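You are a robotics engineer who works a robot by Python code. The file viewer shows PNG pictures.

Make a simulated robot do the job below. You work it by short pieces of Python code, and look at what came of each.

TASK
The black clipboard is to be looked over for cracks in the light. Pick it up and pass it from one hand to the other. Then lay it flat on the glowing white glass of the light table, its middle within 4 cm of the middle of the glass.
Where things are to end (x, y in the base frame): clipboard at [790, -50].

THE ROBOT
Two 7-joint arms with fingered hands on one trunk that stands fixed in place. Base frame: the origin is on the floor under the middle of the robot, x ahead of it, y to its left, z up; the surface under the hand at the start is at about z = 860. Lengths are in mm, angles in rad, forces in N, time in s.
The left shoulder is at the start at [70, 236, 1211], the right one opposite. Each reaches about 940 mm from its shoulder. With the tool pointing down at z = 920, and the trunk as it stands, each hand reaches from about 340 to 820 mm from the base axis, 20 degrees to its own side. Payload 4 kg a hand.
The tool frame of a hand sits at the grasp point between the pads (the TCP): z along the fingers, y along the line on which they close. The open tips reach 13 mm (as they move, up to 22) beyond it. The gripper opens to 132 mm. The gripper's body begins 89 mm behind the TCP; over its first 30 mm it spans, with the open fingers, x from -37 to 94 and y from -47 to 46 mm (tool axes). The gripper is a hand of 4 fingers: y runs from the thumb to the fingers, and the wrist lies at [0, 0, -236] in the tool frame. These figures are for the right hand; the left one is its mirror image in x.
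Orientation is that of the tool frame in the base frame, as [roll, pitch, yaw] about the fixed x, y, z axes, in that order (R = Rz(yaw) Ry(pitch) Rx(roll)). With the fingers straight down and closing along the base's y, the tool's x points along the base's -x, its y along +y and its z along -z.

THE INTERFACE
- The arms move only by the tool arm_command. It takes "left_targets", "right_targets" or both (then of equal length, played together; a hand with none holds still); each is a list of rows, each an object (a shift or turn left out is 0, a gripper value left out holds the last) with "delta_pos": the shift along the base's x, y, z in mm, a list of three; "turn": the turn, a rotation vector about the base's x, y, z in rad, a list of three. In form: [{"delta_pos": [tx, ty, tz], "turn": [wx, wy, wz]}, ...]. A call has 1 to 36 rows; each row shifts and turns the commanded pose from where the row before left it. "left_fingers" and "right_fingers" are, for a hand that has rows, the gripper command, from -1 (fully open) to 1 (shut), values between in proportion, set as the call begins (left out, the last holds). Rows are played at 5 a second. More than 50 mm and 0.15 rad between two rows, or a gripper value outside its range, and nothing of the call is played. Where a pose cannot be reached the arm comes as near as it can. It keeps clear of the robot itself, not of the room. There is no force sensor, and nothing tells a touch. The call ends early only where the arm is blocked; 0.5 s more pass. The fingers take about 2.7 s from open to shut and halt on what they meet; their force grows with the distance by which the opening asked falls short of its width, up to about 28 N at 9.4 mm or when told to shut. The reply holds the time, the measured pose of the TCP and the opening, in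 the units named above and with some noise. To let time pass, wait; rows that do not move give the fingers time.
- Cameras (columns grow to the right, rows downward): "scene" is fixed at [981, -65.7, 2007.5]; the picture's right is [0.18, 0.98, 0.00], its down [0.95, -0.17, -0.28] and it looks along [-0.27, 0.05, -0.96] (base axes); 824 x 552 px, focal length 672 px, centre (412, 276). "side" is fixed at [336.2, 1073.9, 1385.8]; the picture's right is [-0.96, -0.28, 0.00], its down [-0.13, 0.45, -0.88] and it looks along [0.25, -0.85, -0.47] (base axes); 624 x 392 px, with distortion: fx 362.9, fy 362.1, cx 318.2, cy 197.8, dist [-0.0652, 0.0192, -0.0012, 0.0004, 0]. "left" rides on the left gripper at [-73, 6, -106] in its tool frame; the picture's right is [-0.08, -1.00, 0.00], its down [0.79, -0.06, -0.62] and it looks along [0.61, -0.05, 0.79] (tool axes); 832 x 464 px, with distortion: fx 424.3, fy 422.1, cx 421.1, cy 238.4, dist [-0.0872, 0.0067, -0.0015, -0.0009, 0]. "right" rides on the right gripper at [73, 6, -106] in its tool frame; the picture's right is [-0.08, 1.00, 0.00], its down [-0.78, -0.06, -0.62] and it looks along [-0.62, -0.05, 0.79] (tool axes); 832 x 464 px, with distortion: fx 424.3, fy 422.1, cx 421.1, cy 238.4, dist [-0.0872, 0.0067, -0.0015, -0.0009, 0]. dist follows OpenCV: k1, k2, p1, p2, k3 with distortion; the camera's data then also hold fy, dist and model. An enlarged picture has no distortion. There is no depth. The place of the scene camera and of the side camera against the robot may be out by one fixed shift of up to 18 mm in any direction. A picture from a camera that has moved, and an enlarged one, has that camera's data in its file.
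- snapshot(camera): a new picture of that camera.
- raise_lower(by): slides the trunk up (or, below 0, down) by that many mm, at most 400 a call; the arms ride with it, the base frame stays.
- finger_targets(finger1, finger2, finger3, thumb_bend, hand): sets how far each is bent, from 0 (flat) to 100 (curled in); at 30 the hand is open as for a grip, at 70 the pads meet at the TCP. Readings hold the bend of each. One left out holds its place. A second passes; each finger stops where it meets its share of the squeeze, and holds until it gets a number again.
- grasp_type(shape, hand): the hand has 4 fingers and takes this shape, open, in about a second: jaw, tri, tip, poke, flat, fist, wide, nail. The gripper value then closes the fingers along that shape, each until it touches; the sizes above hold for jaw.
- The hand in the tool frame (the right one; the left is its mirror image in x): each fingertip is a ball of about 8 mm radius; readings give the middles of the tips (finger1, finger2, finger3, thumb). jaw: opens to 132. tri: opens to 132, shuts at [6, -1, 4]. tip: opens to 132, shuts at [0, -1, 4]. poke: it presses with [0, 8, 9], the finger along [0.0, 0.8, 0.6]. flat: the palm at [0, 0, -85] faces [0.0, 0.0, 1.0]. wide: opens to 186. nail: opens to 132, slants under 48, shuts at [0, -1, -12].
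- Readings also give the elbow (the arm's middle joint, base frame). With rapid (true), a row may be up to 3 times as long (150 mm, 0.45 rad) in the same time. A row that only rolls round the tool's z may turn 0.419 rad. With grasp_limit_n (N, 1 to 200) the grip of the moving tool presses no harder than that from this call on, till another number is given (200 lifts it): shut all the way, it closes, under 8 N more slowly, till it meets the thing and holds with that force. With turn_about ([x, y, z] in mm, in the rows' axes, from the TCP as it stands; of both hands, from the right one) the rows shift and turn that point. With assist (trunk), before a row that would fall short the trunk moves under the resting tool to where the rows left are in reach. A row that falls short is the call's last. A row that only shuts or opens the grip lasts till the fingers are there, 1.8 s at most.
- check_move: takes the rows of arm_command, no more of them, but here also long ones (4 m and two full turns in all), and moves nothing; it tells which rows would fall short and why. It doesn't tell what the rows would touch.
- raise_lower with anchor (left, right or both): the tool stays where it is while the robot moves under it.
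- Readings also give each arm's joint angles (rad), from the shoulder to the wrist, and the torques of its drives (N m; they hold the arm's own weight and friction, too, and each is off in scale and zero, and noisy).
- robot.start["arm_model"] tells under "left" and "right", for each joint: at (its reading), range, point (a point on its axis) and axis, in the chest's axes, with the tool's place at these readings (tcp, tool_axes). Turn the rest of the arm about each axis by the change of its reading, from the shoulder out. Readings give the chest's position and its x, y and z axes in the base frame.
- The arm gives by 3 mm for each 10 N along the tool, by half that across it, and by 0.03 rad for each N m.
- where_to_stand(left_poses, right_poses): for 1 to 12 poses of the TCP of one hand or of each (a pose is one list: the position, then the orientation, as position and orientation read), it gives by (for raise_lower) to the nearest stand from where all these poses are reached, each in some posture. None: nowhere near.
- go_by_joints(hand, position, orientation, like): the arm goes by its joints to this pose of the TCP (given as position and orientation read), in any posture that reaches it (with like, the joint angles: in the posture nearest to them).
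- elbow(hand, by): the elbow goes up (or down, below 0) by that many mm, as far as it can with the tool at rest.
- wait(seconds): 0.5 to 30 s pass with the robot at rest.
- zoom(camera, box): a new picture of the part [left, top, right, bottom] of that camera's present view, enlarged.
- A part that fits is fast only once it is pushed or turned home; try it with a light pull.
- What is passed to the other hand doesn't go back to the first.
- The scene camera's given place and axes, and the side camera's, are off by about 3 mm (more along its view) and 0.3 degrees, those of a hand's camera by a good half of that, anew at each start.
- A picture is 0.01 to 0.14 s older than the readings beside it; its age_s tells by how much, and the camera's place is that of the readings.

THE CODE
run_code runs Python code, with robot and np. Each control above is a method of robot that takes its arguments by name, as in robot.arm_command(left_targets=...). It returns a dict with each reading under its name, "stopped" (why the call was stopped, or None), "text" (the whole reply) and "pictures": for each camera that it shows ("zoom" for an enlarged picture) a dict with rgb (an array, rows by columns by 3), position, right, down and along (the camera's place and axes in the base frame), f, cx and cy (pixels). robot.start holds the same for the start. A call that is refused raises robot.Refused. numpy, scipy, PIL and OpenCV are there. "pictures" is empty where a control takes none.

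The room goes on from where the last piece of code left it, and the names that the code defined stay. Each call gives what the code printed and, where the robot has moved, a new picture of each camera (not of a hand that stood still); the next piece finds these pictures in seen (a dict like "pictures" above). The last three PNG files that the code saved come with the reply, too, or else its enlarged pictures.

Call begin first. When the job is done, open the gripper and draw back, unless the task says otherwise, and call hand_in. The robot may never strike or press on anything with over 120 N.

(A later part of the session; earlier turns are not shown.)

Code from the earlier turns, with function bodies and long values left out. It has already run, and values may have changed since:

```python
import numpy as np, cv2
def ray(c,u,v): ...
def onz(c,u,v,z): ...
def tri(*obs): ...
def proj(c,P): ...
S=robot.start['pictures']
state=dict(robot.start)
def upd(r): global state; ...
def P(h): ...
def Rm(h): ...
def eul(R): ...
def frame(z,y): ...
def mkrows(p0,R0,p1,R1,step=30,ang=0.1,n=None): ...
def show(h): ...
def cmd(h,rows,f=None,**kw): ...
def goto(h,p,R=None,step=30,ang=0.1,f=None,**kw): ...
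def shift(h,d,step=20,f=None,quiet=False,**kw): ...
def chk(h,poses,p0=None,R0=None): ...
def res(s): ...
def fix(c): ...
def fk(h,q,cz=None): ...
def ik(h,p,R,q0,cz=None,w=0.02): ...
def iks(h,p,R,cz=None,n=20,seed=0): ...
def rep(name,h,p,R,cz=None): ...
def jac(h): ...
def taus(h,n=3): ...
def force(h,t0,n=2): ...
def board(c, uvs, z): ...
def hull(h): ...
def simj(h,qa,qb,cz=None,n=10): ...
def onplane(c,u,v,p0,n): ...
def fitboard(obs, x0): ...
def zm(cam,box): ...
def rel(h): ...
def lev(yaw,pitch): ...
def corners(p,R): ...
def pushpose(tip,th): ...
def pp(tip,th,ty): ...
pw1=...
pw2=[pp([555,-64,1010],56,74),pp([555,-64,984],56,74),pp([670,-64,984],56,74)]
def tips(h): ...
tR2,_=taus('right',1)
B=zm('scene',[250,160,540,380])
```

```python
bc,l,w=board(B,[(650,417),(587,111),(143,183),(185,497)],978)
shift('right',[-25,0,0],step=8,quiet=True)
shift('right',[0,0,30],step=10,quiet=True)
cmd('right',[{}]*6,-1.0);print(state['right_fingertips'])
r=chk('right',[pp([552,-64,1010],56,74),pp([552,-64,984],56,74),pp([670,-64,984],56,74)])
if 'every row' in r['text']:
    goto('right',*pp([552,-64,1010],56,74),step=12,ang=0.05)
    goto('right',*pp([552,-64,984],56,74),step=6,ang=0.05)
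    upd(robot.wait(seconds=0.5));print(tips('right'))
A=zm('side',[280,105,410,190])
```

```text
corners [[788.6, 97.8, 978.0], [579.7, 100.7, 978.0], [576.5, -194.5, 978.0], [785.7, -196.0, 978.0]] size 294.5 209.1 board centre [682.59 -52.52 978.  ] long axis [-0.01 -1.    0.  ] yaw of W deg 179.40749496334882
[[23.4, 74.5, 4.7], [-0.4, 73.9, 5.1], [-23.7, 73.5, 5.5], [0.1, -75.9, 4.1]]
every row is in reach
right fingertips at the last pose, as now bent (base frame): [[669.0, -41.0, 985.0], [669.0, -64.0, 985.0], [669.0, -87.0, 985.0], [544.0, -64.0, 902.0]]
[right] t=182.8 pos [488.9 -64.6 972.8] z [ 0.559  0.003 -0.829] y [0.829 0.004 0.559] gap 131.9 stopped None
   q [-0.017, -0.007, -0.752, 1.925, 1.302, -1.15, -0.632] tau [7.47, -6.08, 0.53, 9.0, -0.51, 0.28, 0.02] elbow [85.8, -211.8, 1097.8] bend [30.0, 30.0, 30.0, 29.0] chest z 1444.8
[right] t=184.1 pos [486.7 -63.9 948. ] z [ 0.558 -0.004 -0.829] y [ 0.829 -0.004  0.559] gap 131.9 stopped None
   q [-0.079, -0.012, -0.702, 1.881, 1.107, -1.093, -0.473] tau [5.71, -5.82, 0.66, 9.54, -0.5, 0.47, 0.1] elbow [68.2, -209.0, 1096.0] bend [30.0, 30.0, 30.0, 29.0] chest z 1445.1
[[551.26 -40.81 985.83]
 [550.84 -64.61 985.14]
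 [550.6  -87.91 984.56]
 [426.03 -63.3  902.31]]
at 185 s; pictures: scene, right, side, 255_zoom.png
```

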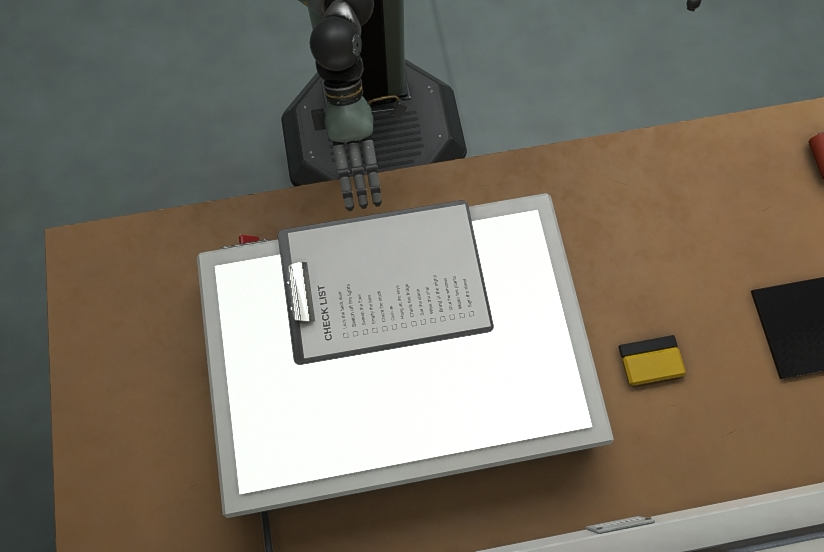

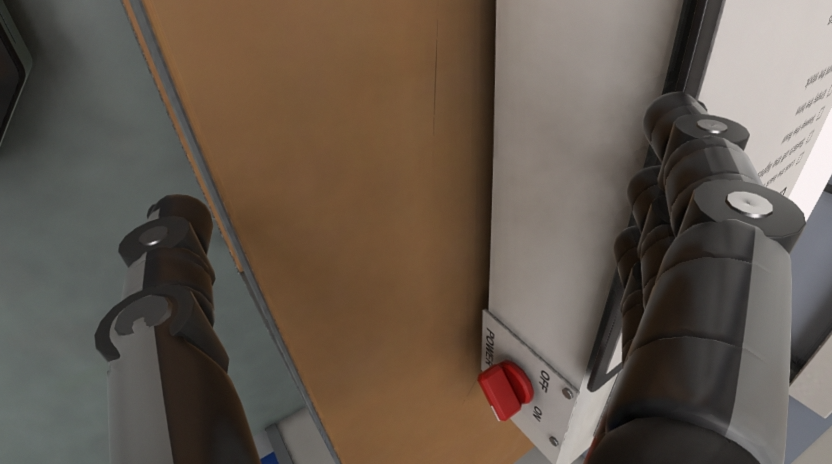

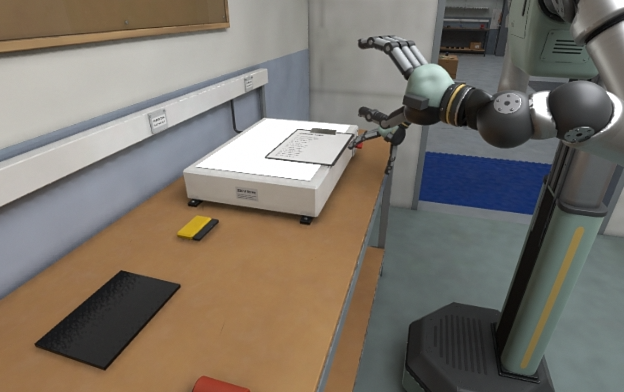

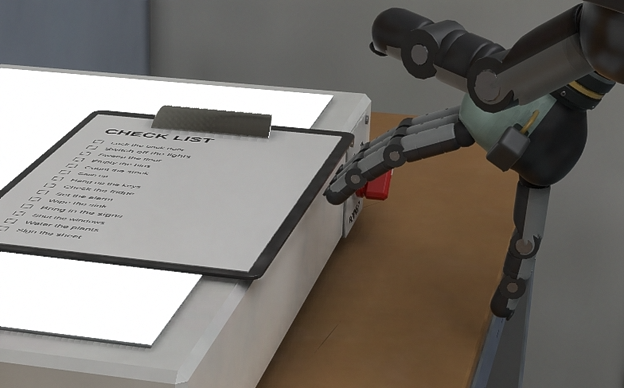

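```python
shift('right',[0,0,-2.7],quiet=True)
tR3,_=taus('right',1);print(tips('right'))
shift('right',[45,0,0],step=3);force('right',tR3,1);print(tips('right'))
A=zm('side',[250,105,380,190])
B=zm('scene',[250,180,540,400])
```

```text
[[551.06 -40.81 982.63]
 [550.64 -64.61 981.94]
 [550.4  -87.91 981.36]
 [425.83 -63.3  899.11]]
[right] t=188.9 pos [530.7 -63.7 944. ] z [ 0.563 -0.004 -0.827] y [ 0.827 -0.003  0.563] gap 131.8 stopped None
   q [-0.01, -0.063, -0.609, 1.775, 0.955, -1.1, -0.403] tau [8.07, -6.04, 0.78, 9.03, -0.44, 0.29, 0.11] elbow [91.4, -193.8, 1103.0] bend [30.0, 30.0, 30.0, 29.0] chest z 1445.1
[530.7 -63.7 943.8] [ 2.65 -0.46  0.03 -0.51  0.15 -0.13 -0.03] F [-7.2  -1.97  3.15]
[[595.04 -40.53 981.79]
 [594.66 -64.33 981.16]
 [596.   -87.24 980.5 ]
 [470.26 -63.4  897.71]]
at 189 s; pictures: scene, right, side, 261_zoom.png, 262_zoom.png
```

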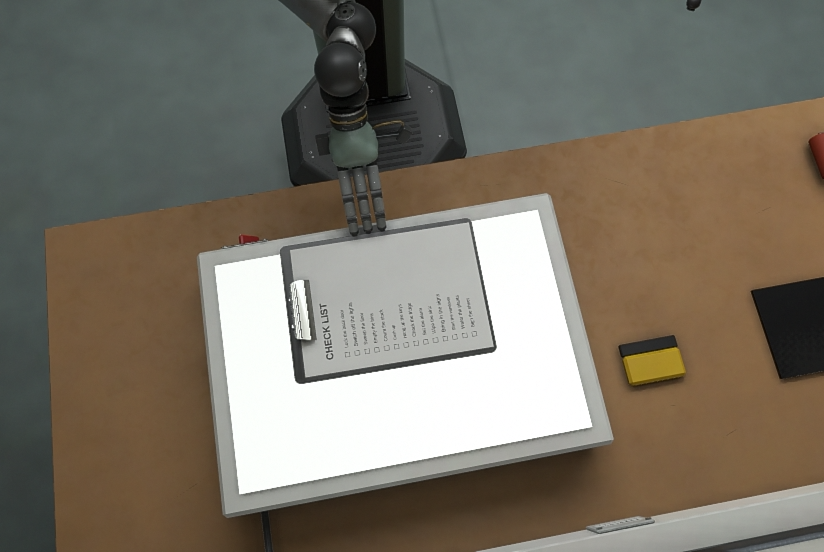

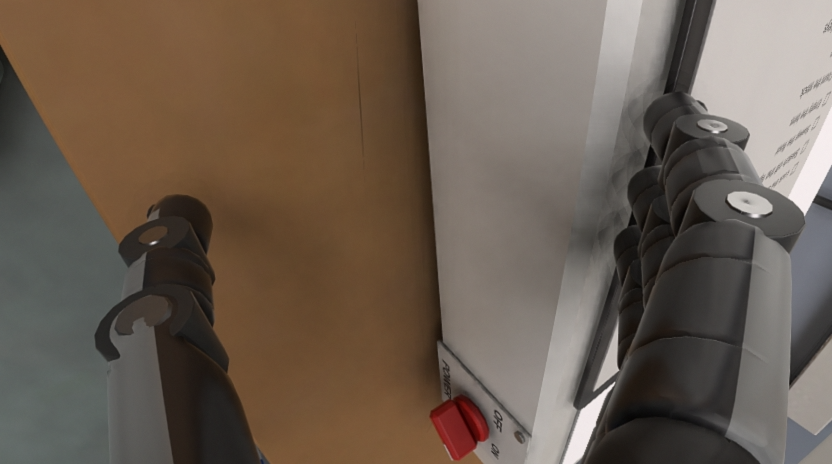

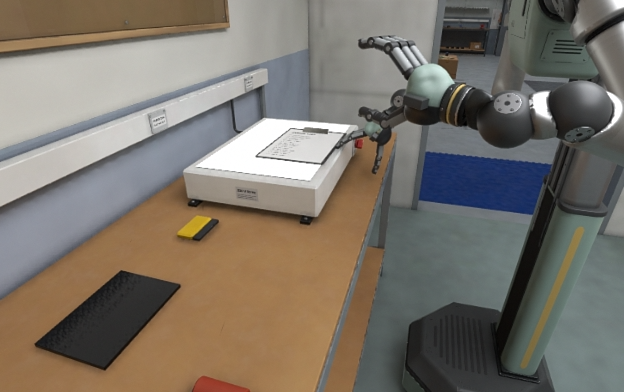

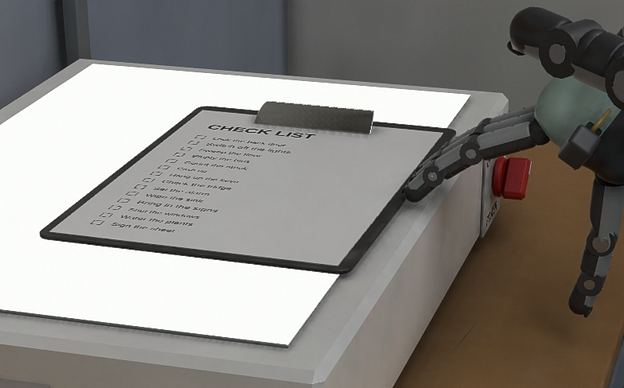

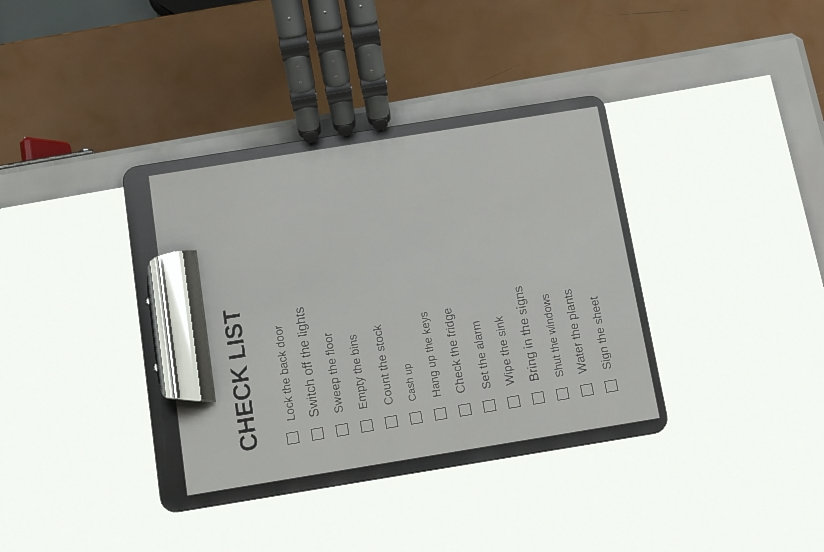

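```python
bc,l,w=board(B,[(658,417),(597,107),(149,176),(188,495)],978)
shift('right',[4,0,2],step=2,quiet=True)
shift('right',[31,0,0.5],step=3);force('right',tR3,1);print(tips('right'))
A=zm('side',[230,105,380,190])
B=zm('scene',[250,200,540,420])
```

```text
corners [[820.6, 96.0, 978.0], [612.7, 100.5, 978.0], [606.7, -194.6, 978.0], [815.6, -198.3, 978.0]] size 294.8 208.4 board centre [713.8  -53.61 978.  ] long axis [-0.02 -1.    0.  ] yaw of W deg 178.86160982220255
[right] t=193.2 pos [565.6 -63.4 948.1] z [ 0.561 -0.002 -0.828] y [ 0.828 -0.003  0.561] gap 131.9 stopped None
   q [0.063, -0.105, -0.541, 1.688, 0.869, -1.11, -0.375] tau [8.81, -6.45, 0.15, 9.26, -0.4, 0.28, 0.11] elbow [116.9, -182.6, 1105.9] bend [30.0, 30.0, 30.0, 29.0] chest z 1445.1
[565.2 -63.3 947.7] [ 2.61 -1.08 -0.13 -0.46  0.15 -0.23  0.  ] F [-7.08 -2.59  2.85]
[[629.54 -40.12 985.69]
 [629.2  -63.92 985.  ]
 [629.35 -86.32 985.73]
 [504.72 -62.98 901.67]]
at 194 s; pictures: scene, right, side, 267_zoom.png, 268_zoom.png
```

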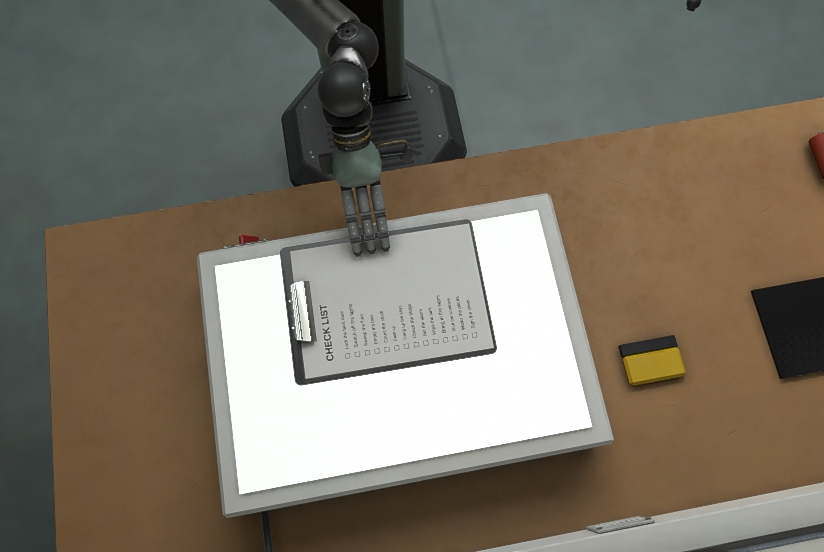

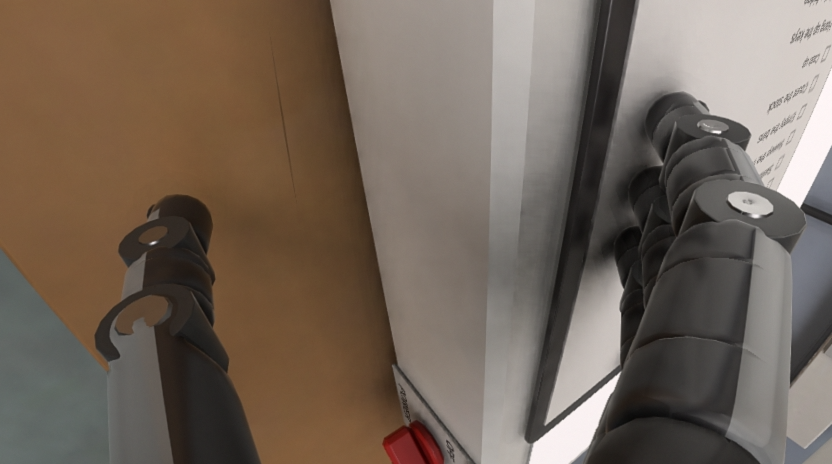

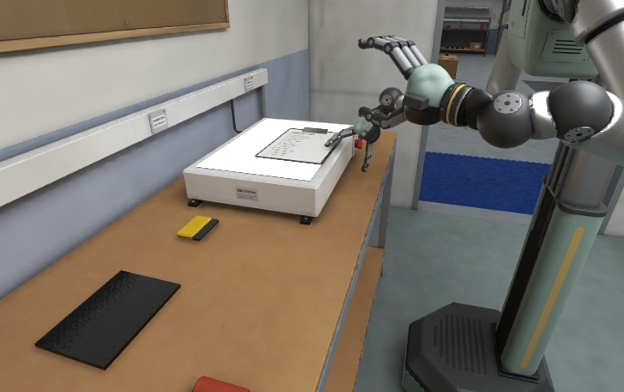

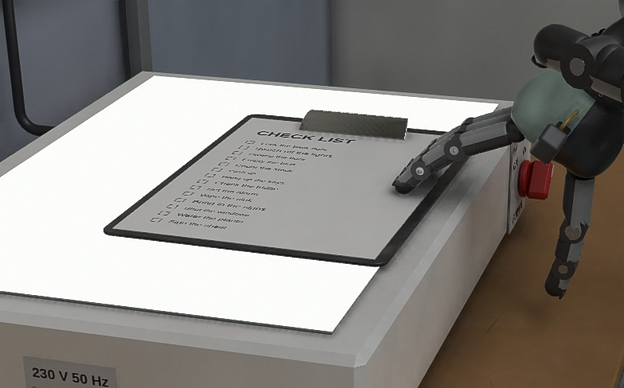

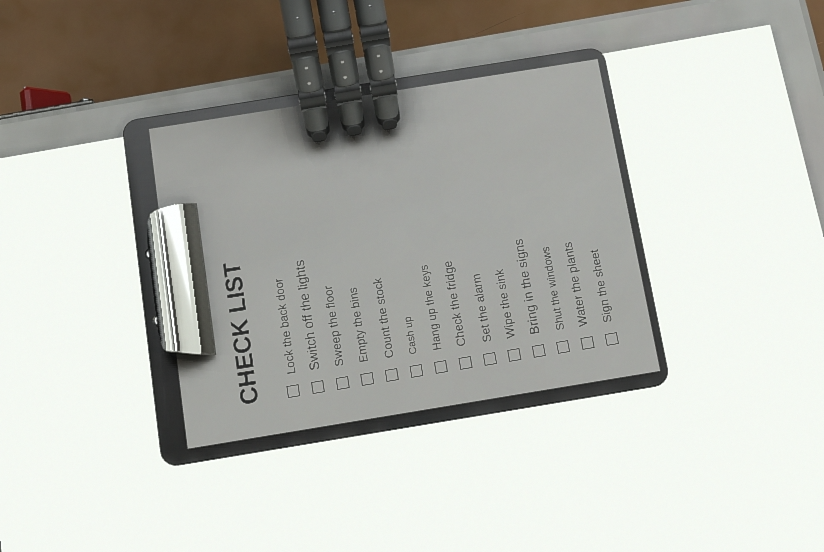

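```python
shift('right',[0,0,8],step=4,quiet=True)
shift('right',[-46,0,0],step=10,quiet=True)
upd(robot.wait(seconds=0.5));T=tips('right')[:3].mean(0);print(T)
shift('right',[0,0,980.3-T[2]],step=3,quiet=True)
tR4,_=taus('right',1);T=tips('right')[:3].mean(0);print(T,tR4)
shift('right',[602-T[0],0,0],step=3);force('right',tR4,1);print(tips('right'))
shift('right',[6,0,1.0],step=2,quiet=True)
shift('right',[14,0,0],step=2);force('right',tR4,1);print(tips('right'))
A=zm('side',[230,105,380,190])
B=zm('scene',[250,200,540,420])
```

```text
[583.31 -64.71 991.12]
[583.84 -63.64 982.54] [ 7.45 -5.18  0.44  9.79 -0.41  0.42  0.06]
[right] t=199.6 pos [537.9 -63.1 943.9] z [ 0.56  -0.004 -0.828] y [ 0.828 -0.002  0.56 ] gap 132.0 stopped None
   q [0.005, -0.066, -0.599, 1.756, 0.932, -1.105, -0.384] tau [8.71, -6.25, 0.55, 9.93, -0.47, 0.41, 0.07] elbow [97.5, -196.5, 1100.5] bend [30.0, 30.0, 30.0, 29.0] chest z 1445.6
[537.7 -63.  943.9] [ 0.85 -0.94 -0.02  0.07  0.   -0.01  0.  ] F [-2.   -1.31  0.45]
[[602.14 -39.81 981.72]
 [601.77 -63.61 981.07]
 [601.41 -85.8  981.15]
 [477.12 -62.72 897.99]]
[right] t=202.8 pos [556.2 -62.5 944.9] z [ 0.56  -0.003 -0.828] y [ 0.828 -0.003  0.56 ] gap 131.9 stopped None
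   q [0.045, -0.089, -0.56, 1.707, 0.881, -1.108, -0.368] tau [9.7, -6.15, 0.48, 9.6, -0.38, 0.4, 0.08] elbow [112.2, -185.2, 1103.2] bend [30.0, 30.0, 30.0, 29.0] chest z 1445.6
[556.2 -62.5 945. ] [ 2.27 -0.79 -0.05 -0.14  0.1  -0.02  0.  ] F [-5.57 -1.85  1.8 ]
[[620.64 -39.31 982.82]
 [620.27 -63.11 982.17]
 [619.91 -85.3  982.25]
 [495.62 -62.22 899.09]]
at 203 s; pictures: scene, right, side, 280_zoom.png, 281_zoom.png
```

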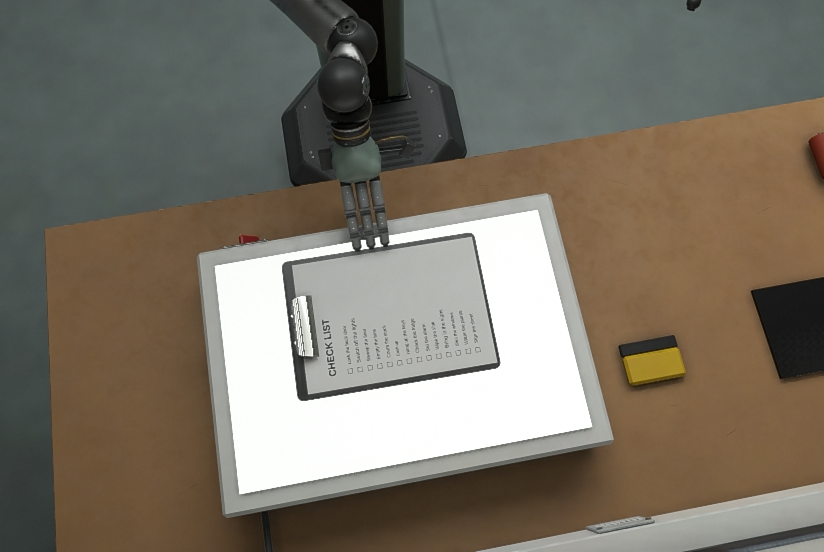

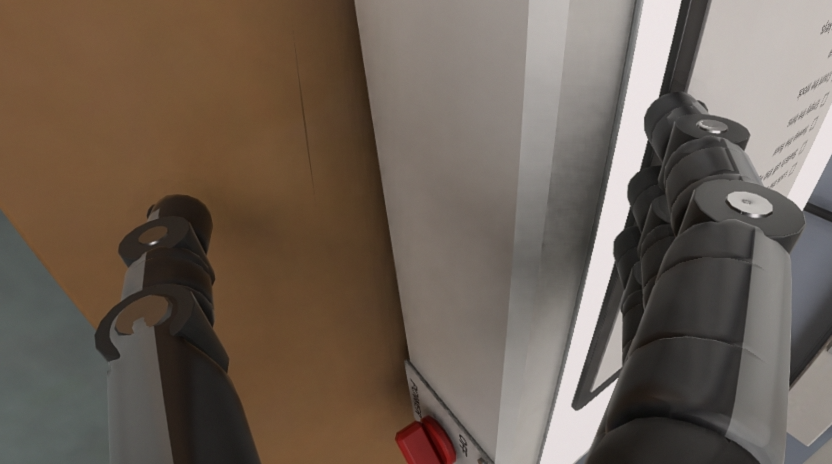

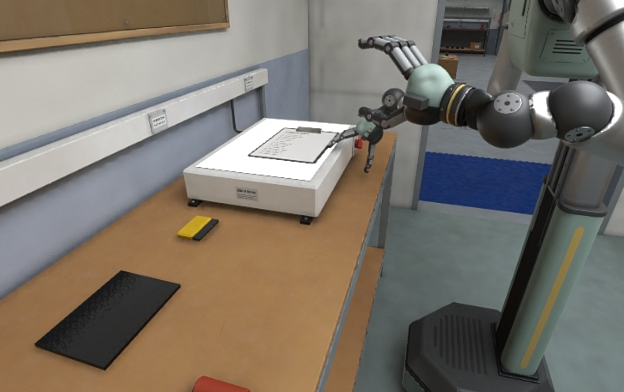

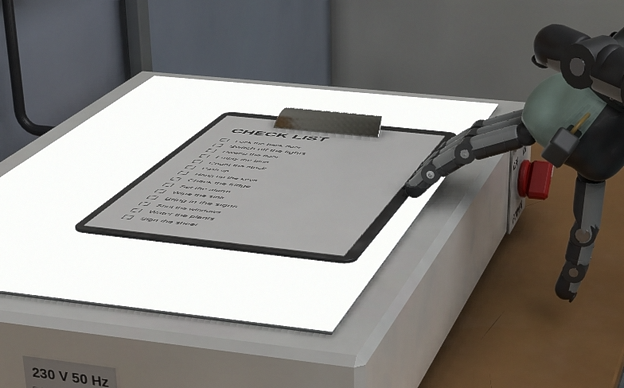

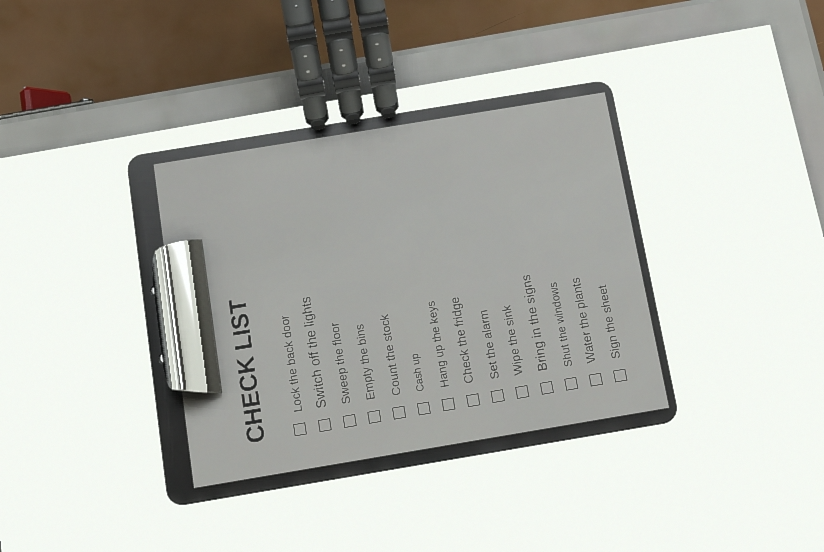

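```python
bc,l,w=board(B,[(668,407),(604,92),(154,164),(194,487)],977.5)
gl=np.array([onz(fix(S['scene']),u,v,974) for u,v in[(215,266),(538,210),(592,427),(239,494)]]);gc=gl.mean(0);print('glass centre',gc)
rem=(790+gc[0])/2-bc[0];print(rem)
shift('right',[rem,0,-0.5],step=2.5);print(tips('right'))
B=zm('scene',[250,220,540,440])
```

```text
corners [[846.2, 96.7, 977.5], [637.3, 100.1, 977.5], [632.8, -194.9, 977.5], [841.6, -198.3, 977.5]] size 295.1 208.9 board centre [739.39 -53.6  977.5 ] long axis [-0.02 -1.    0.  ] yaw of W deg 179.07041143742453
glass centre [789.   -50.37 974.  ]
50.10701342176753
[right] t=208.0 pos [608.3 -63.8 944.8] z [ 0.56  -0.003 -0.828] y [ 0.828 -0.003  0.56 ] gap 131.9 stopped None
   q [0.155, -0.12, -0.483, 1.564, 0.726, -1.108, -0.267] tau [11.99, -6.25, 0.56, 9.74, -0.24, 0.4, 0.07] elbow [150.8, -179.9, 1110.3] bend [30.0, 30.0, 30.0, 29.0] chest z 1445.6
[[672.74 -40.61 982.62]
 [671.64 -63.4  980.75]
 [672.01 -86.6  982.05]
 [547.72 -63.52 898.89]]
at 208 s; pictures: scene, right, side, 284_zoom.png
```

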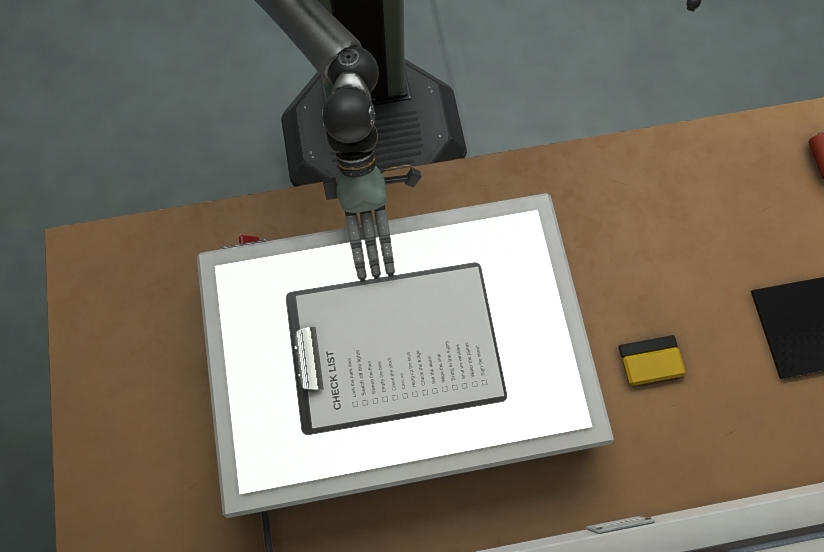

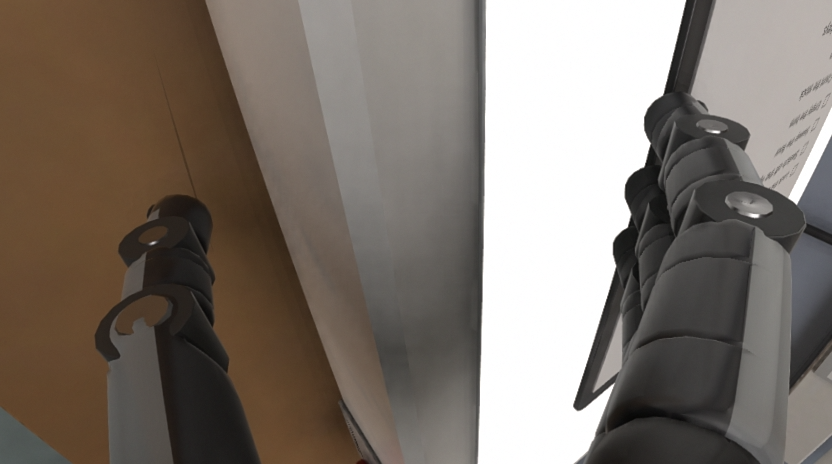

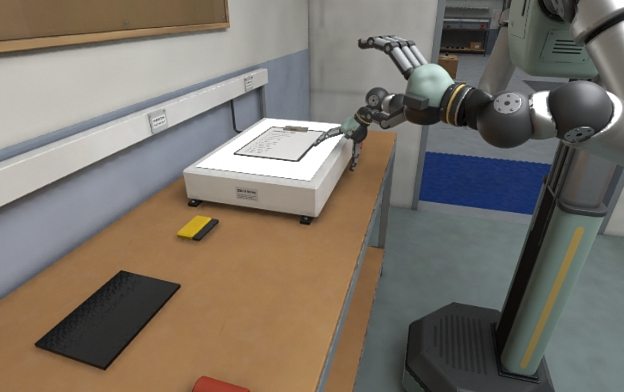

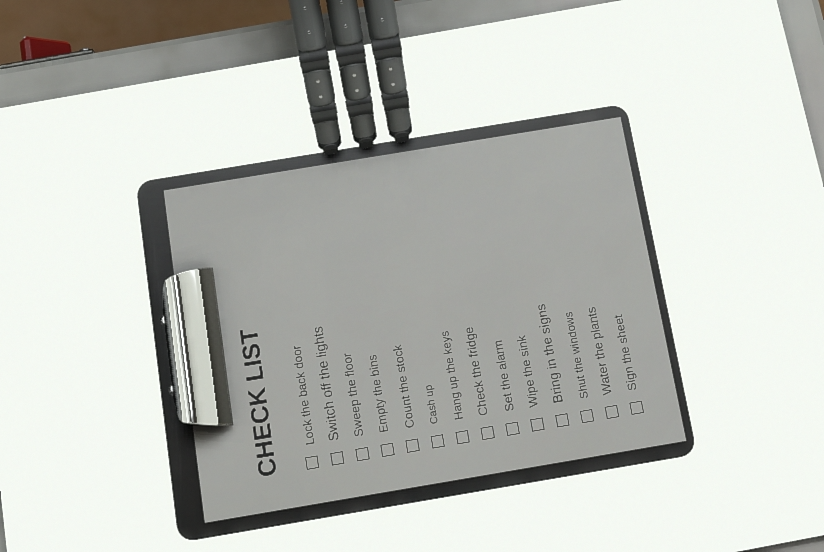

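```python
bc,l,w=board(B,[(685,440),(620,117),(164,191),(205,522)],977.5);print('off centre',bc[:2]-gc[:2])
shift('right',[-8,0,5],step=3,quiet=True)
shift('right',[-35,0,35],step=10,quiet=True)
back=[([555,-90,1090],lev(0,-0.75)),([500,-220,1170],lev(0.1,-0.3))]
r=chk('right',back)
if 'every row' in r['text']:
    for p,R in back: goto('right',p,R,step=25,ang=0.08)
cmd('left',[{}]*4,-1.0)
upd(robot.wait(seconds=2));show('right');show('left')
A=zm('side',[170,100,400,240]);B=zm('scene',[180,180,630,530])
```

```text
corners [[897.8, 96.0, 977.5], [689.3, 99.7, 977.5], [684.8, -195.5, 977.5], [893.2, -198.9, 977.5]] size 295.1 208.5 board centre [791.2  -54.18 977.5 ] long axis [-0.02 -1.    0.  ] yaw of W deg 179.0141893153501
off centre [ 2.2 -3.8]
every row is in reach
right fingertips at the last pose, as now bent (base frame): [[526.0, -193.0, 1239.0], [529.0, -216.0, 1239.0], [531.0, -239.0, 1239.0], [484.0, -221.0, 1096.0]]
[right] t=212.2 pos [ 558.7  -90.6 1088.4] z [ 0.73   0.002 -0.683] y [ 0.683 -0.001  0.73 ] gap 131.9 stopped None
   q [0.606, 0.442, -1.335, 2.039, 1.485, -1.459, -0.127] tau [12.84, -1.04, 6.51, 7.32, -0.21, 0.57, 0.07] elbow [262.0, -356.5, 1180.7] bend [30.0, 30.0, 30.0, 29.0] chest z 1445.6
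[right] t=214.0 pos [ 499.2 -220.8 1170.2] z [ 0.951  0.097 -0.294] y [0.293 0.026 0.956] gap 131.9 stopped None
   q [0.302, 1.114, -1.311, 2.466, 1.094, -0.747, 0.387] tau [7.16, 7.07, 5.55, 8.04, 0.59, 0.89, 0.09] elbow [129.0, -533.4, 1277.9] bend [30.0, 30.0, 30.0, 29.0] chest z 1445.8
[right] t=217.7 pos [ 500.2 -221.3 1169.1] z [ 0.951  0.096 -0.295] y [0.293 0.029 0.956] gap 131.9 stopped None
   q [0.302, 1.112, -1.309, 2.464, 1.096, -0.749, 0.384] tau [6.58, 7.23, 5.65, 8.22, 0.7, 0.76, 0.07] elbow [131.8, -534.9, 1274.0] bend [30.0, 30.0, 30.0, 29.0] chest z 1445.8
[left] t=217.7 pos [ 430.   439.5 1288.3] z [ 0.871 -0.481  0.098] y [-0.083  0.052  0.995] gap 132.0 stopped None
   q [-0.553, 0.471, 1.025, 2.1, -0.915, 0.525, 0.84] tau [-0.94, 11.56, 5.78, 4.61, 1.39, 0.53, 0.0] elbow [-70.5, 415.1, 1184.5] bend [30.0, 30.0, 30.0, 28.0] chest z 1445.8
at 218 s; pictures: scene, right, left, side, 293_zoom.png, 294_zoom.png
```

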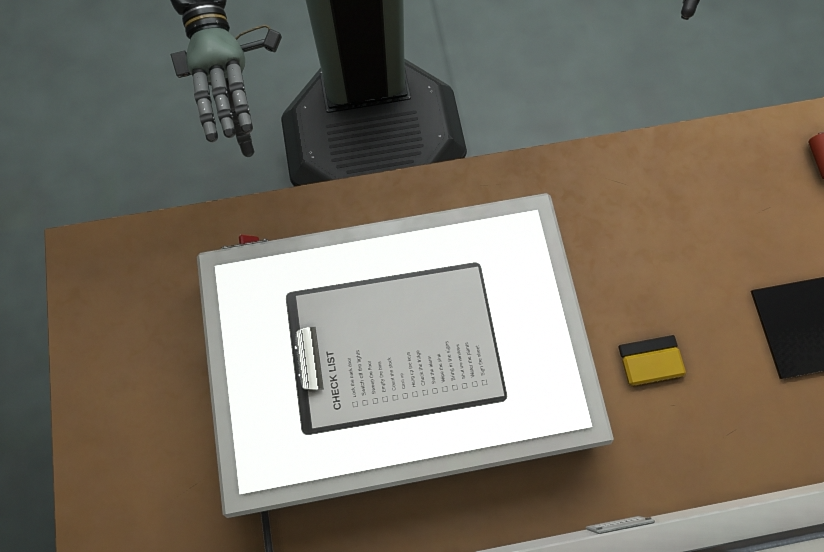

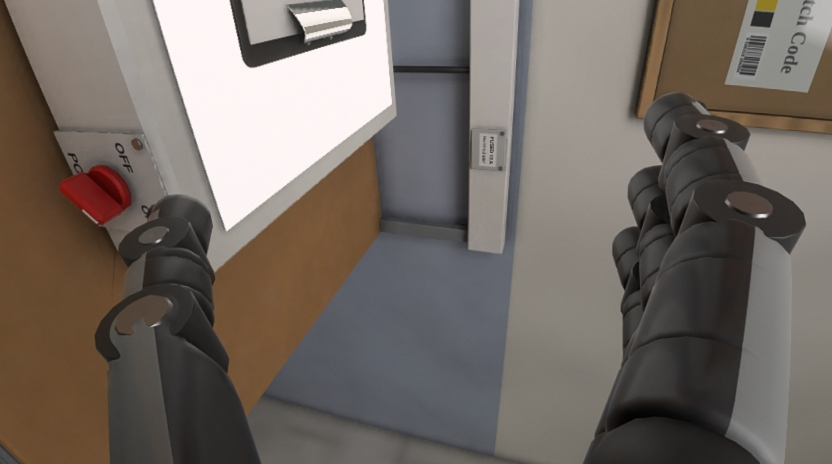

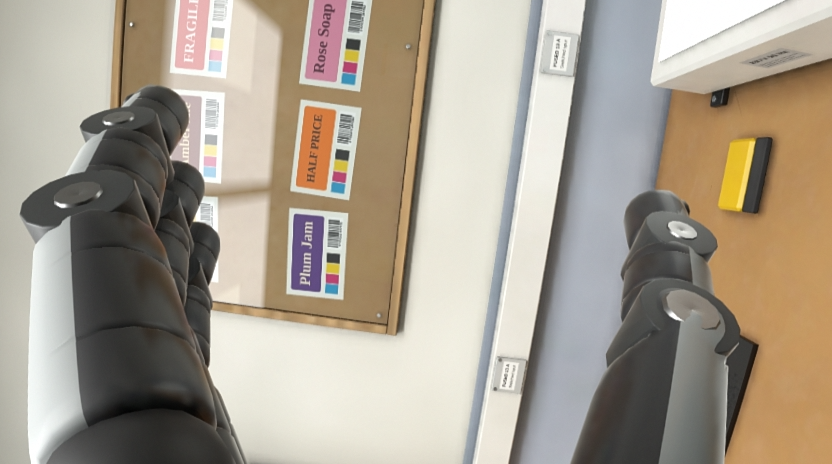

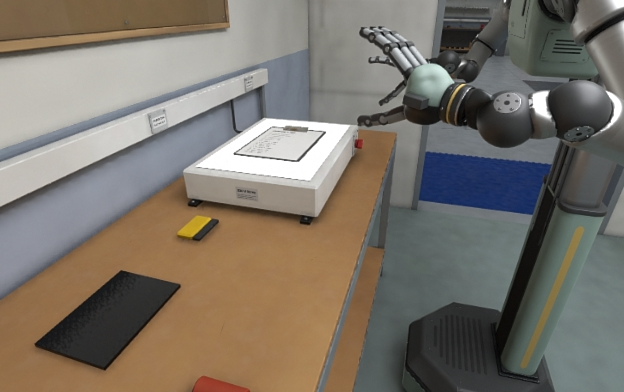

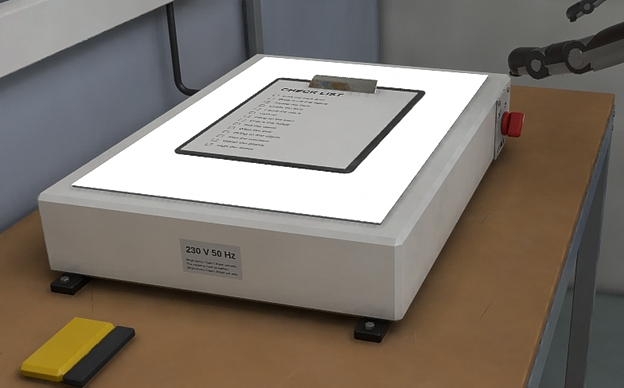

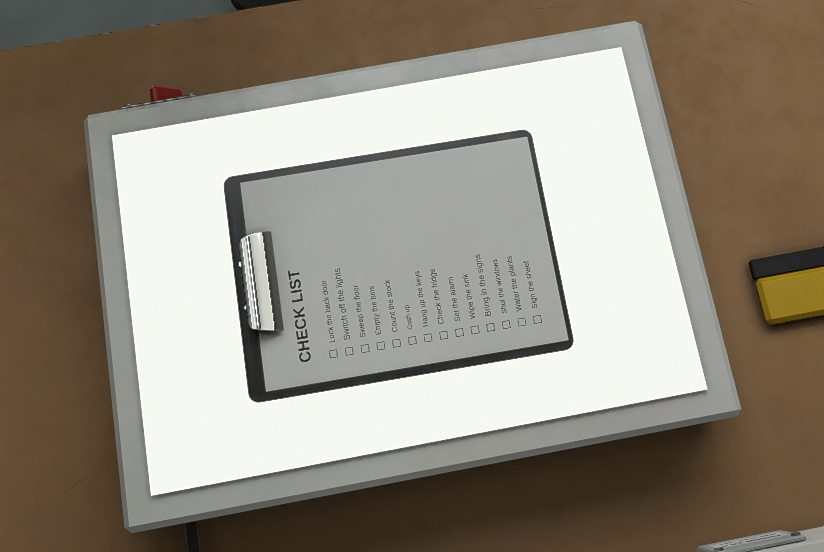

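Request:
hand_in()

```text
Handed in.
```

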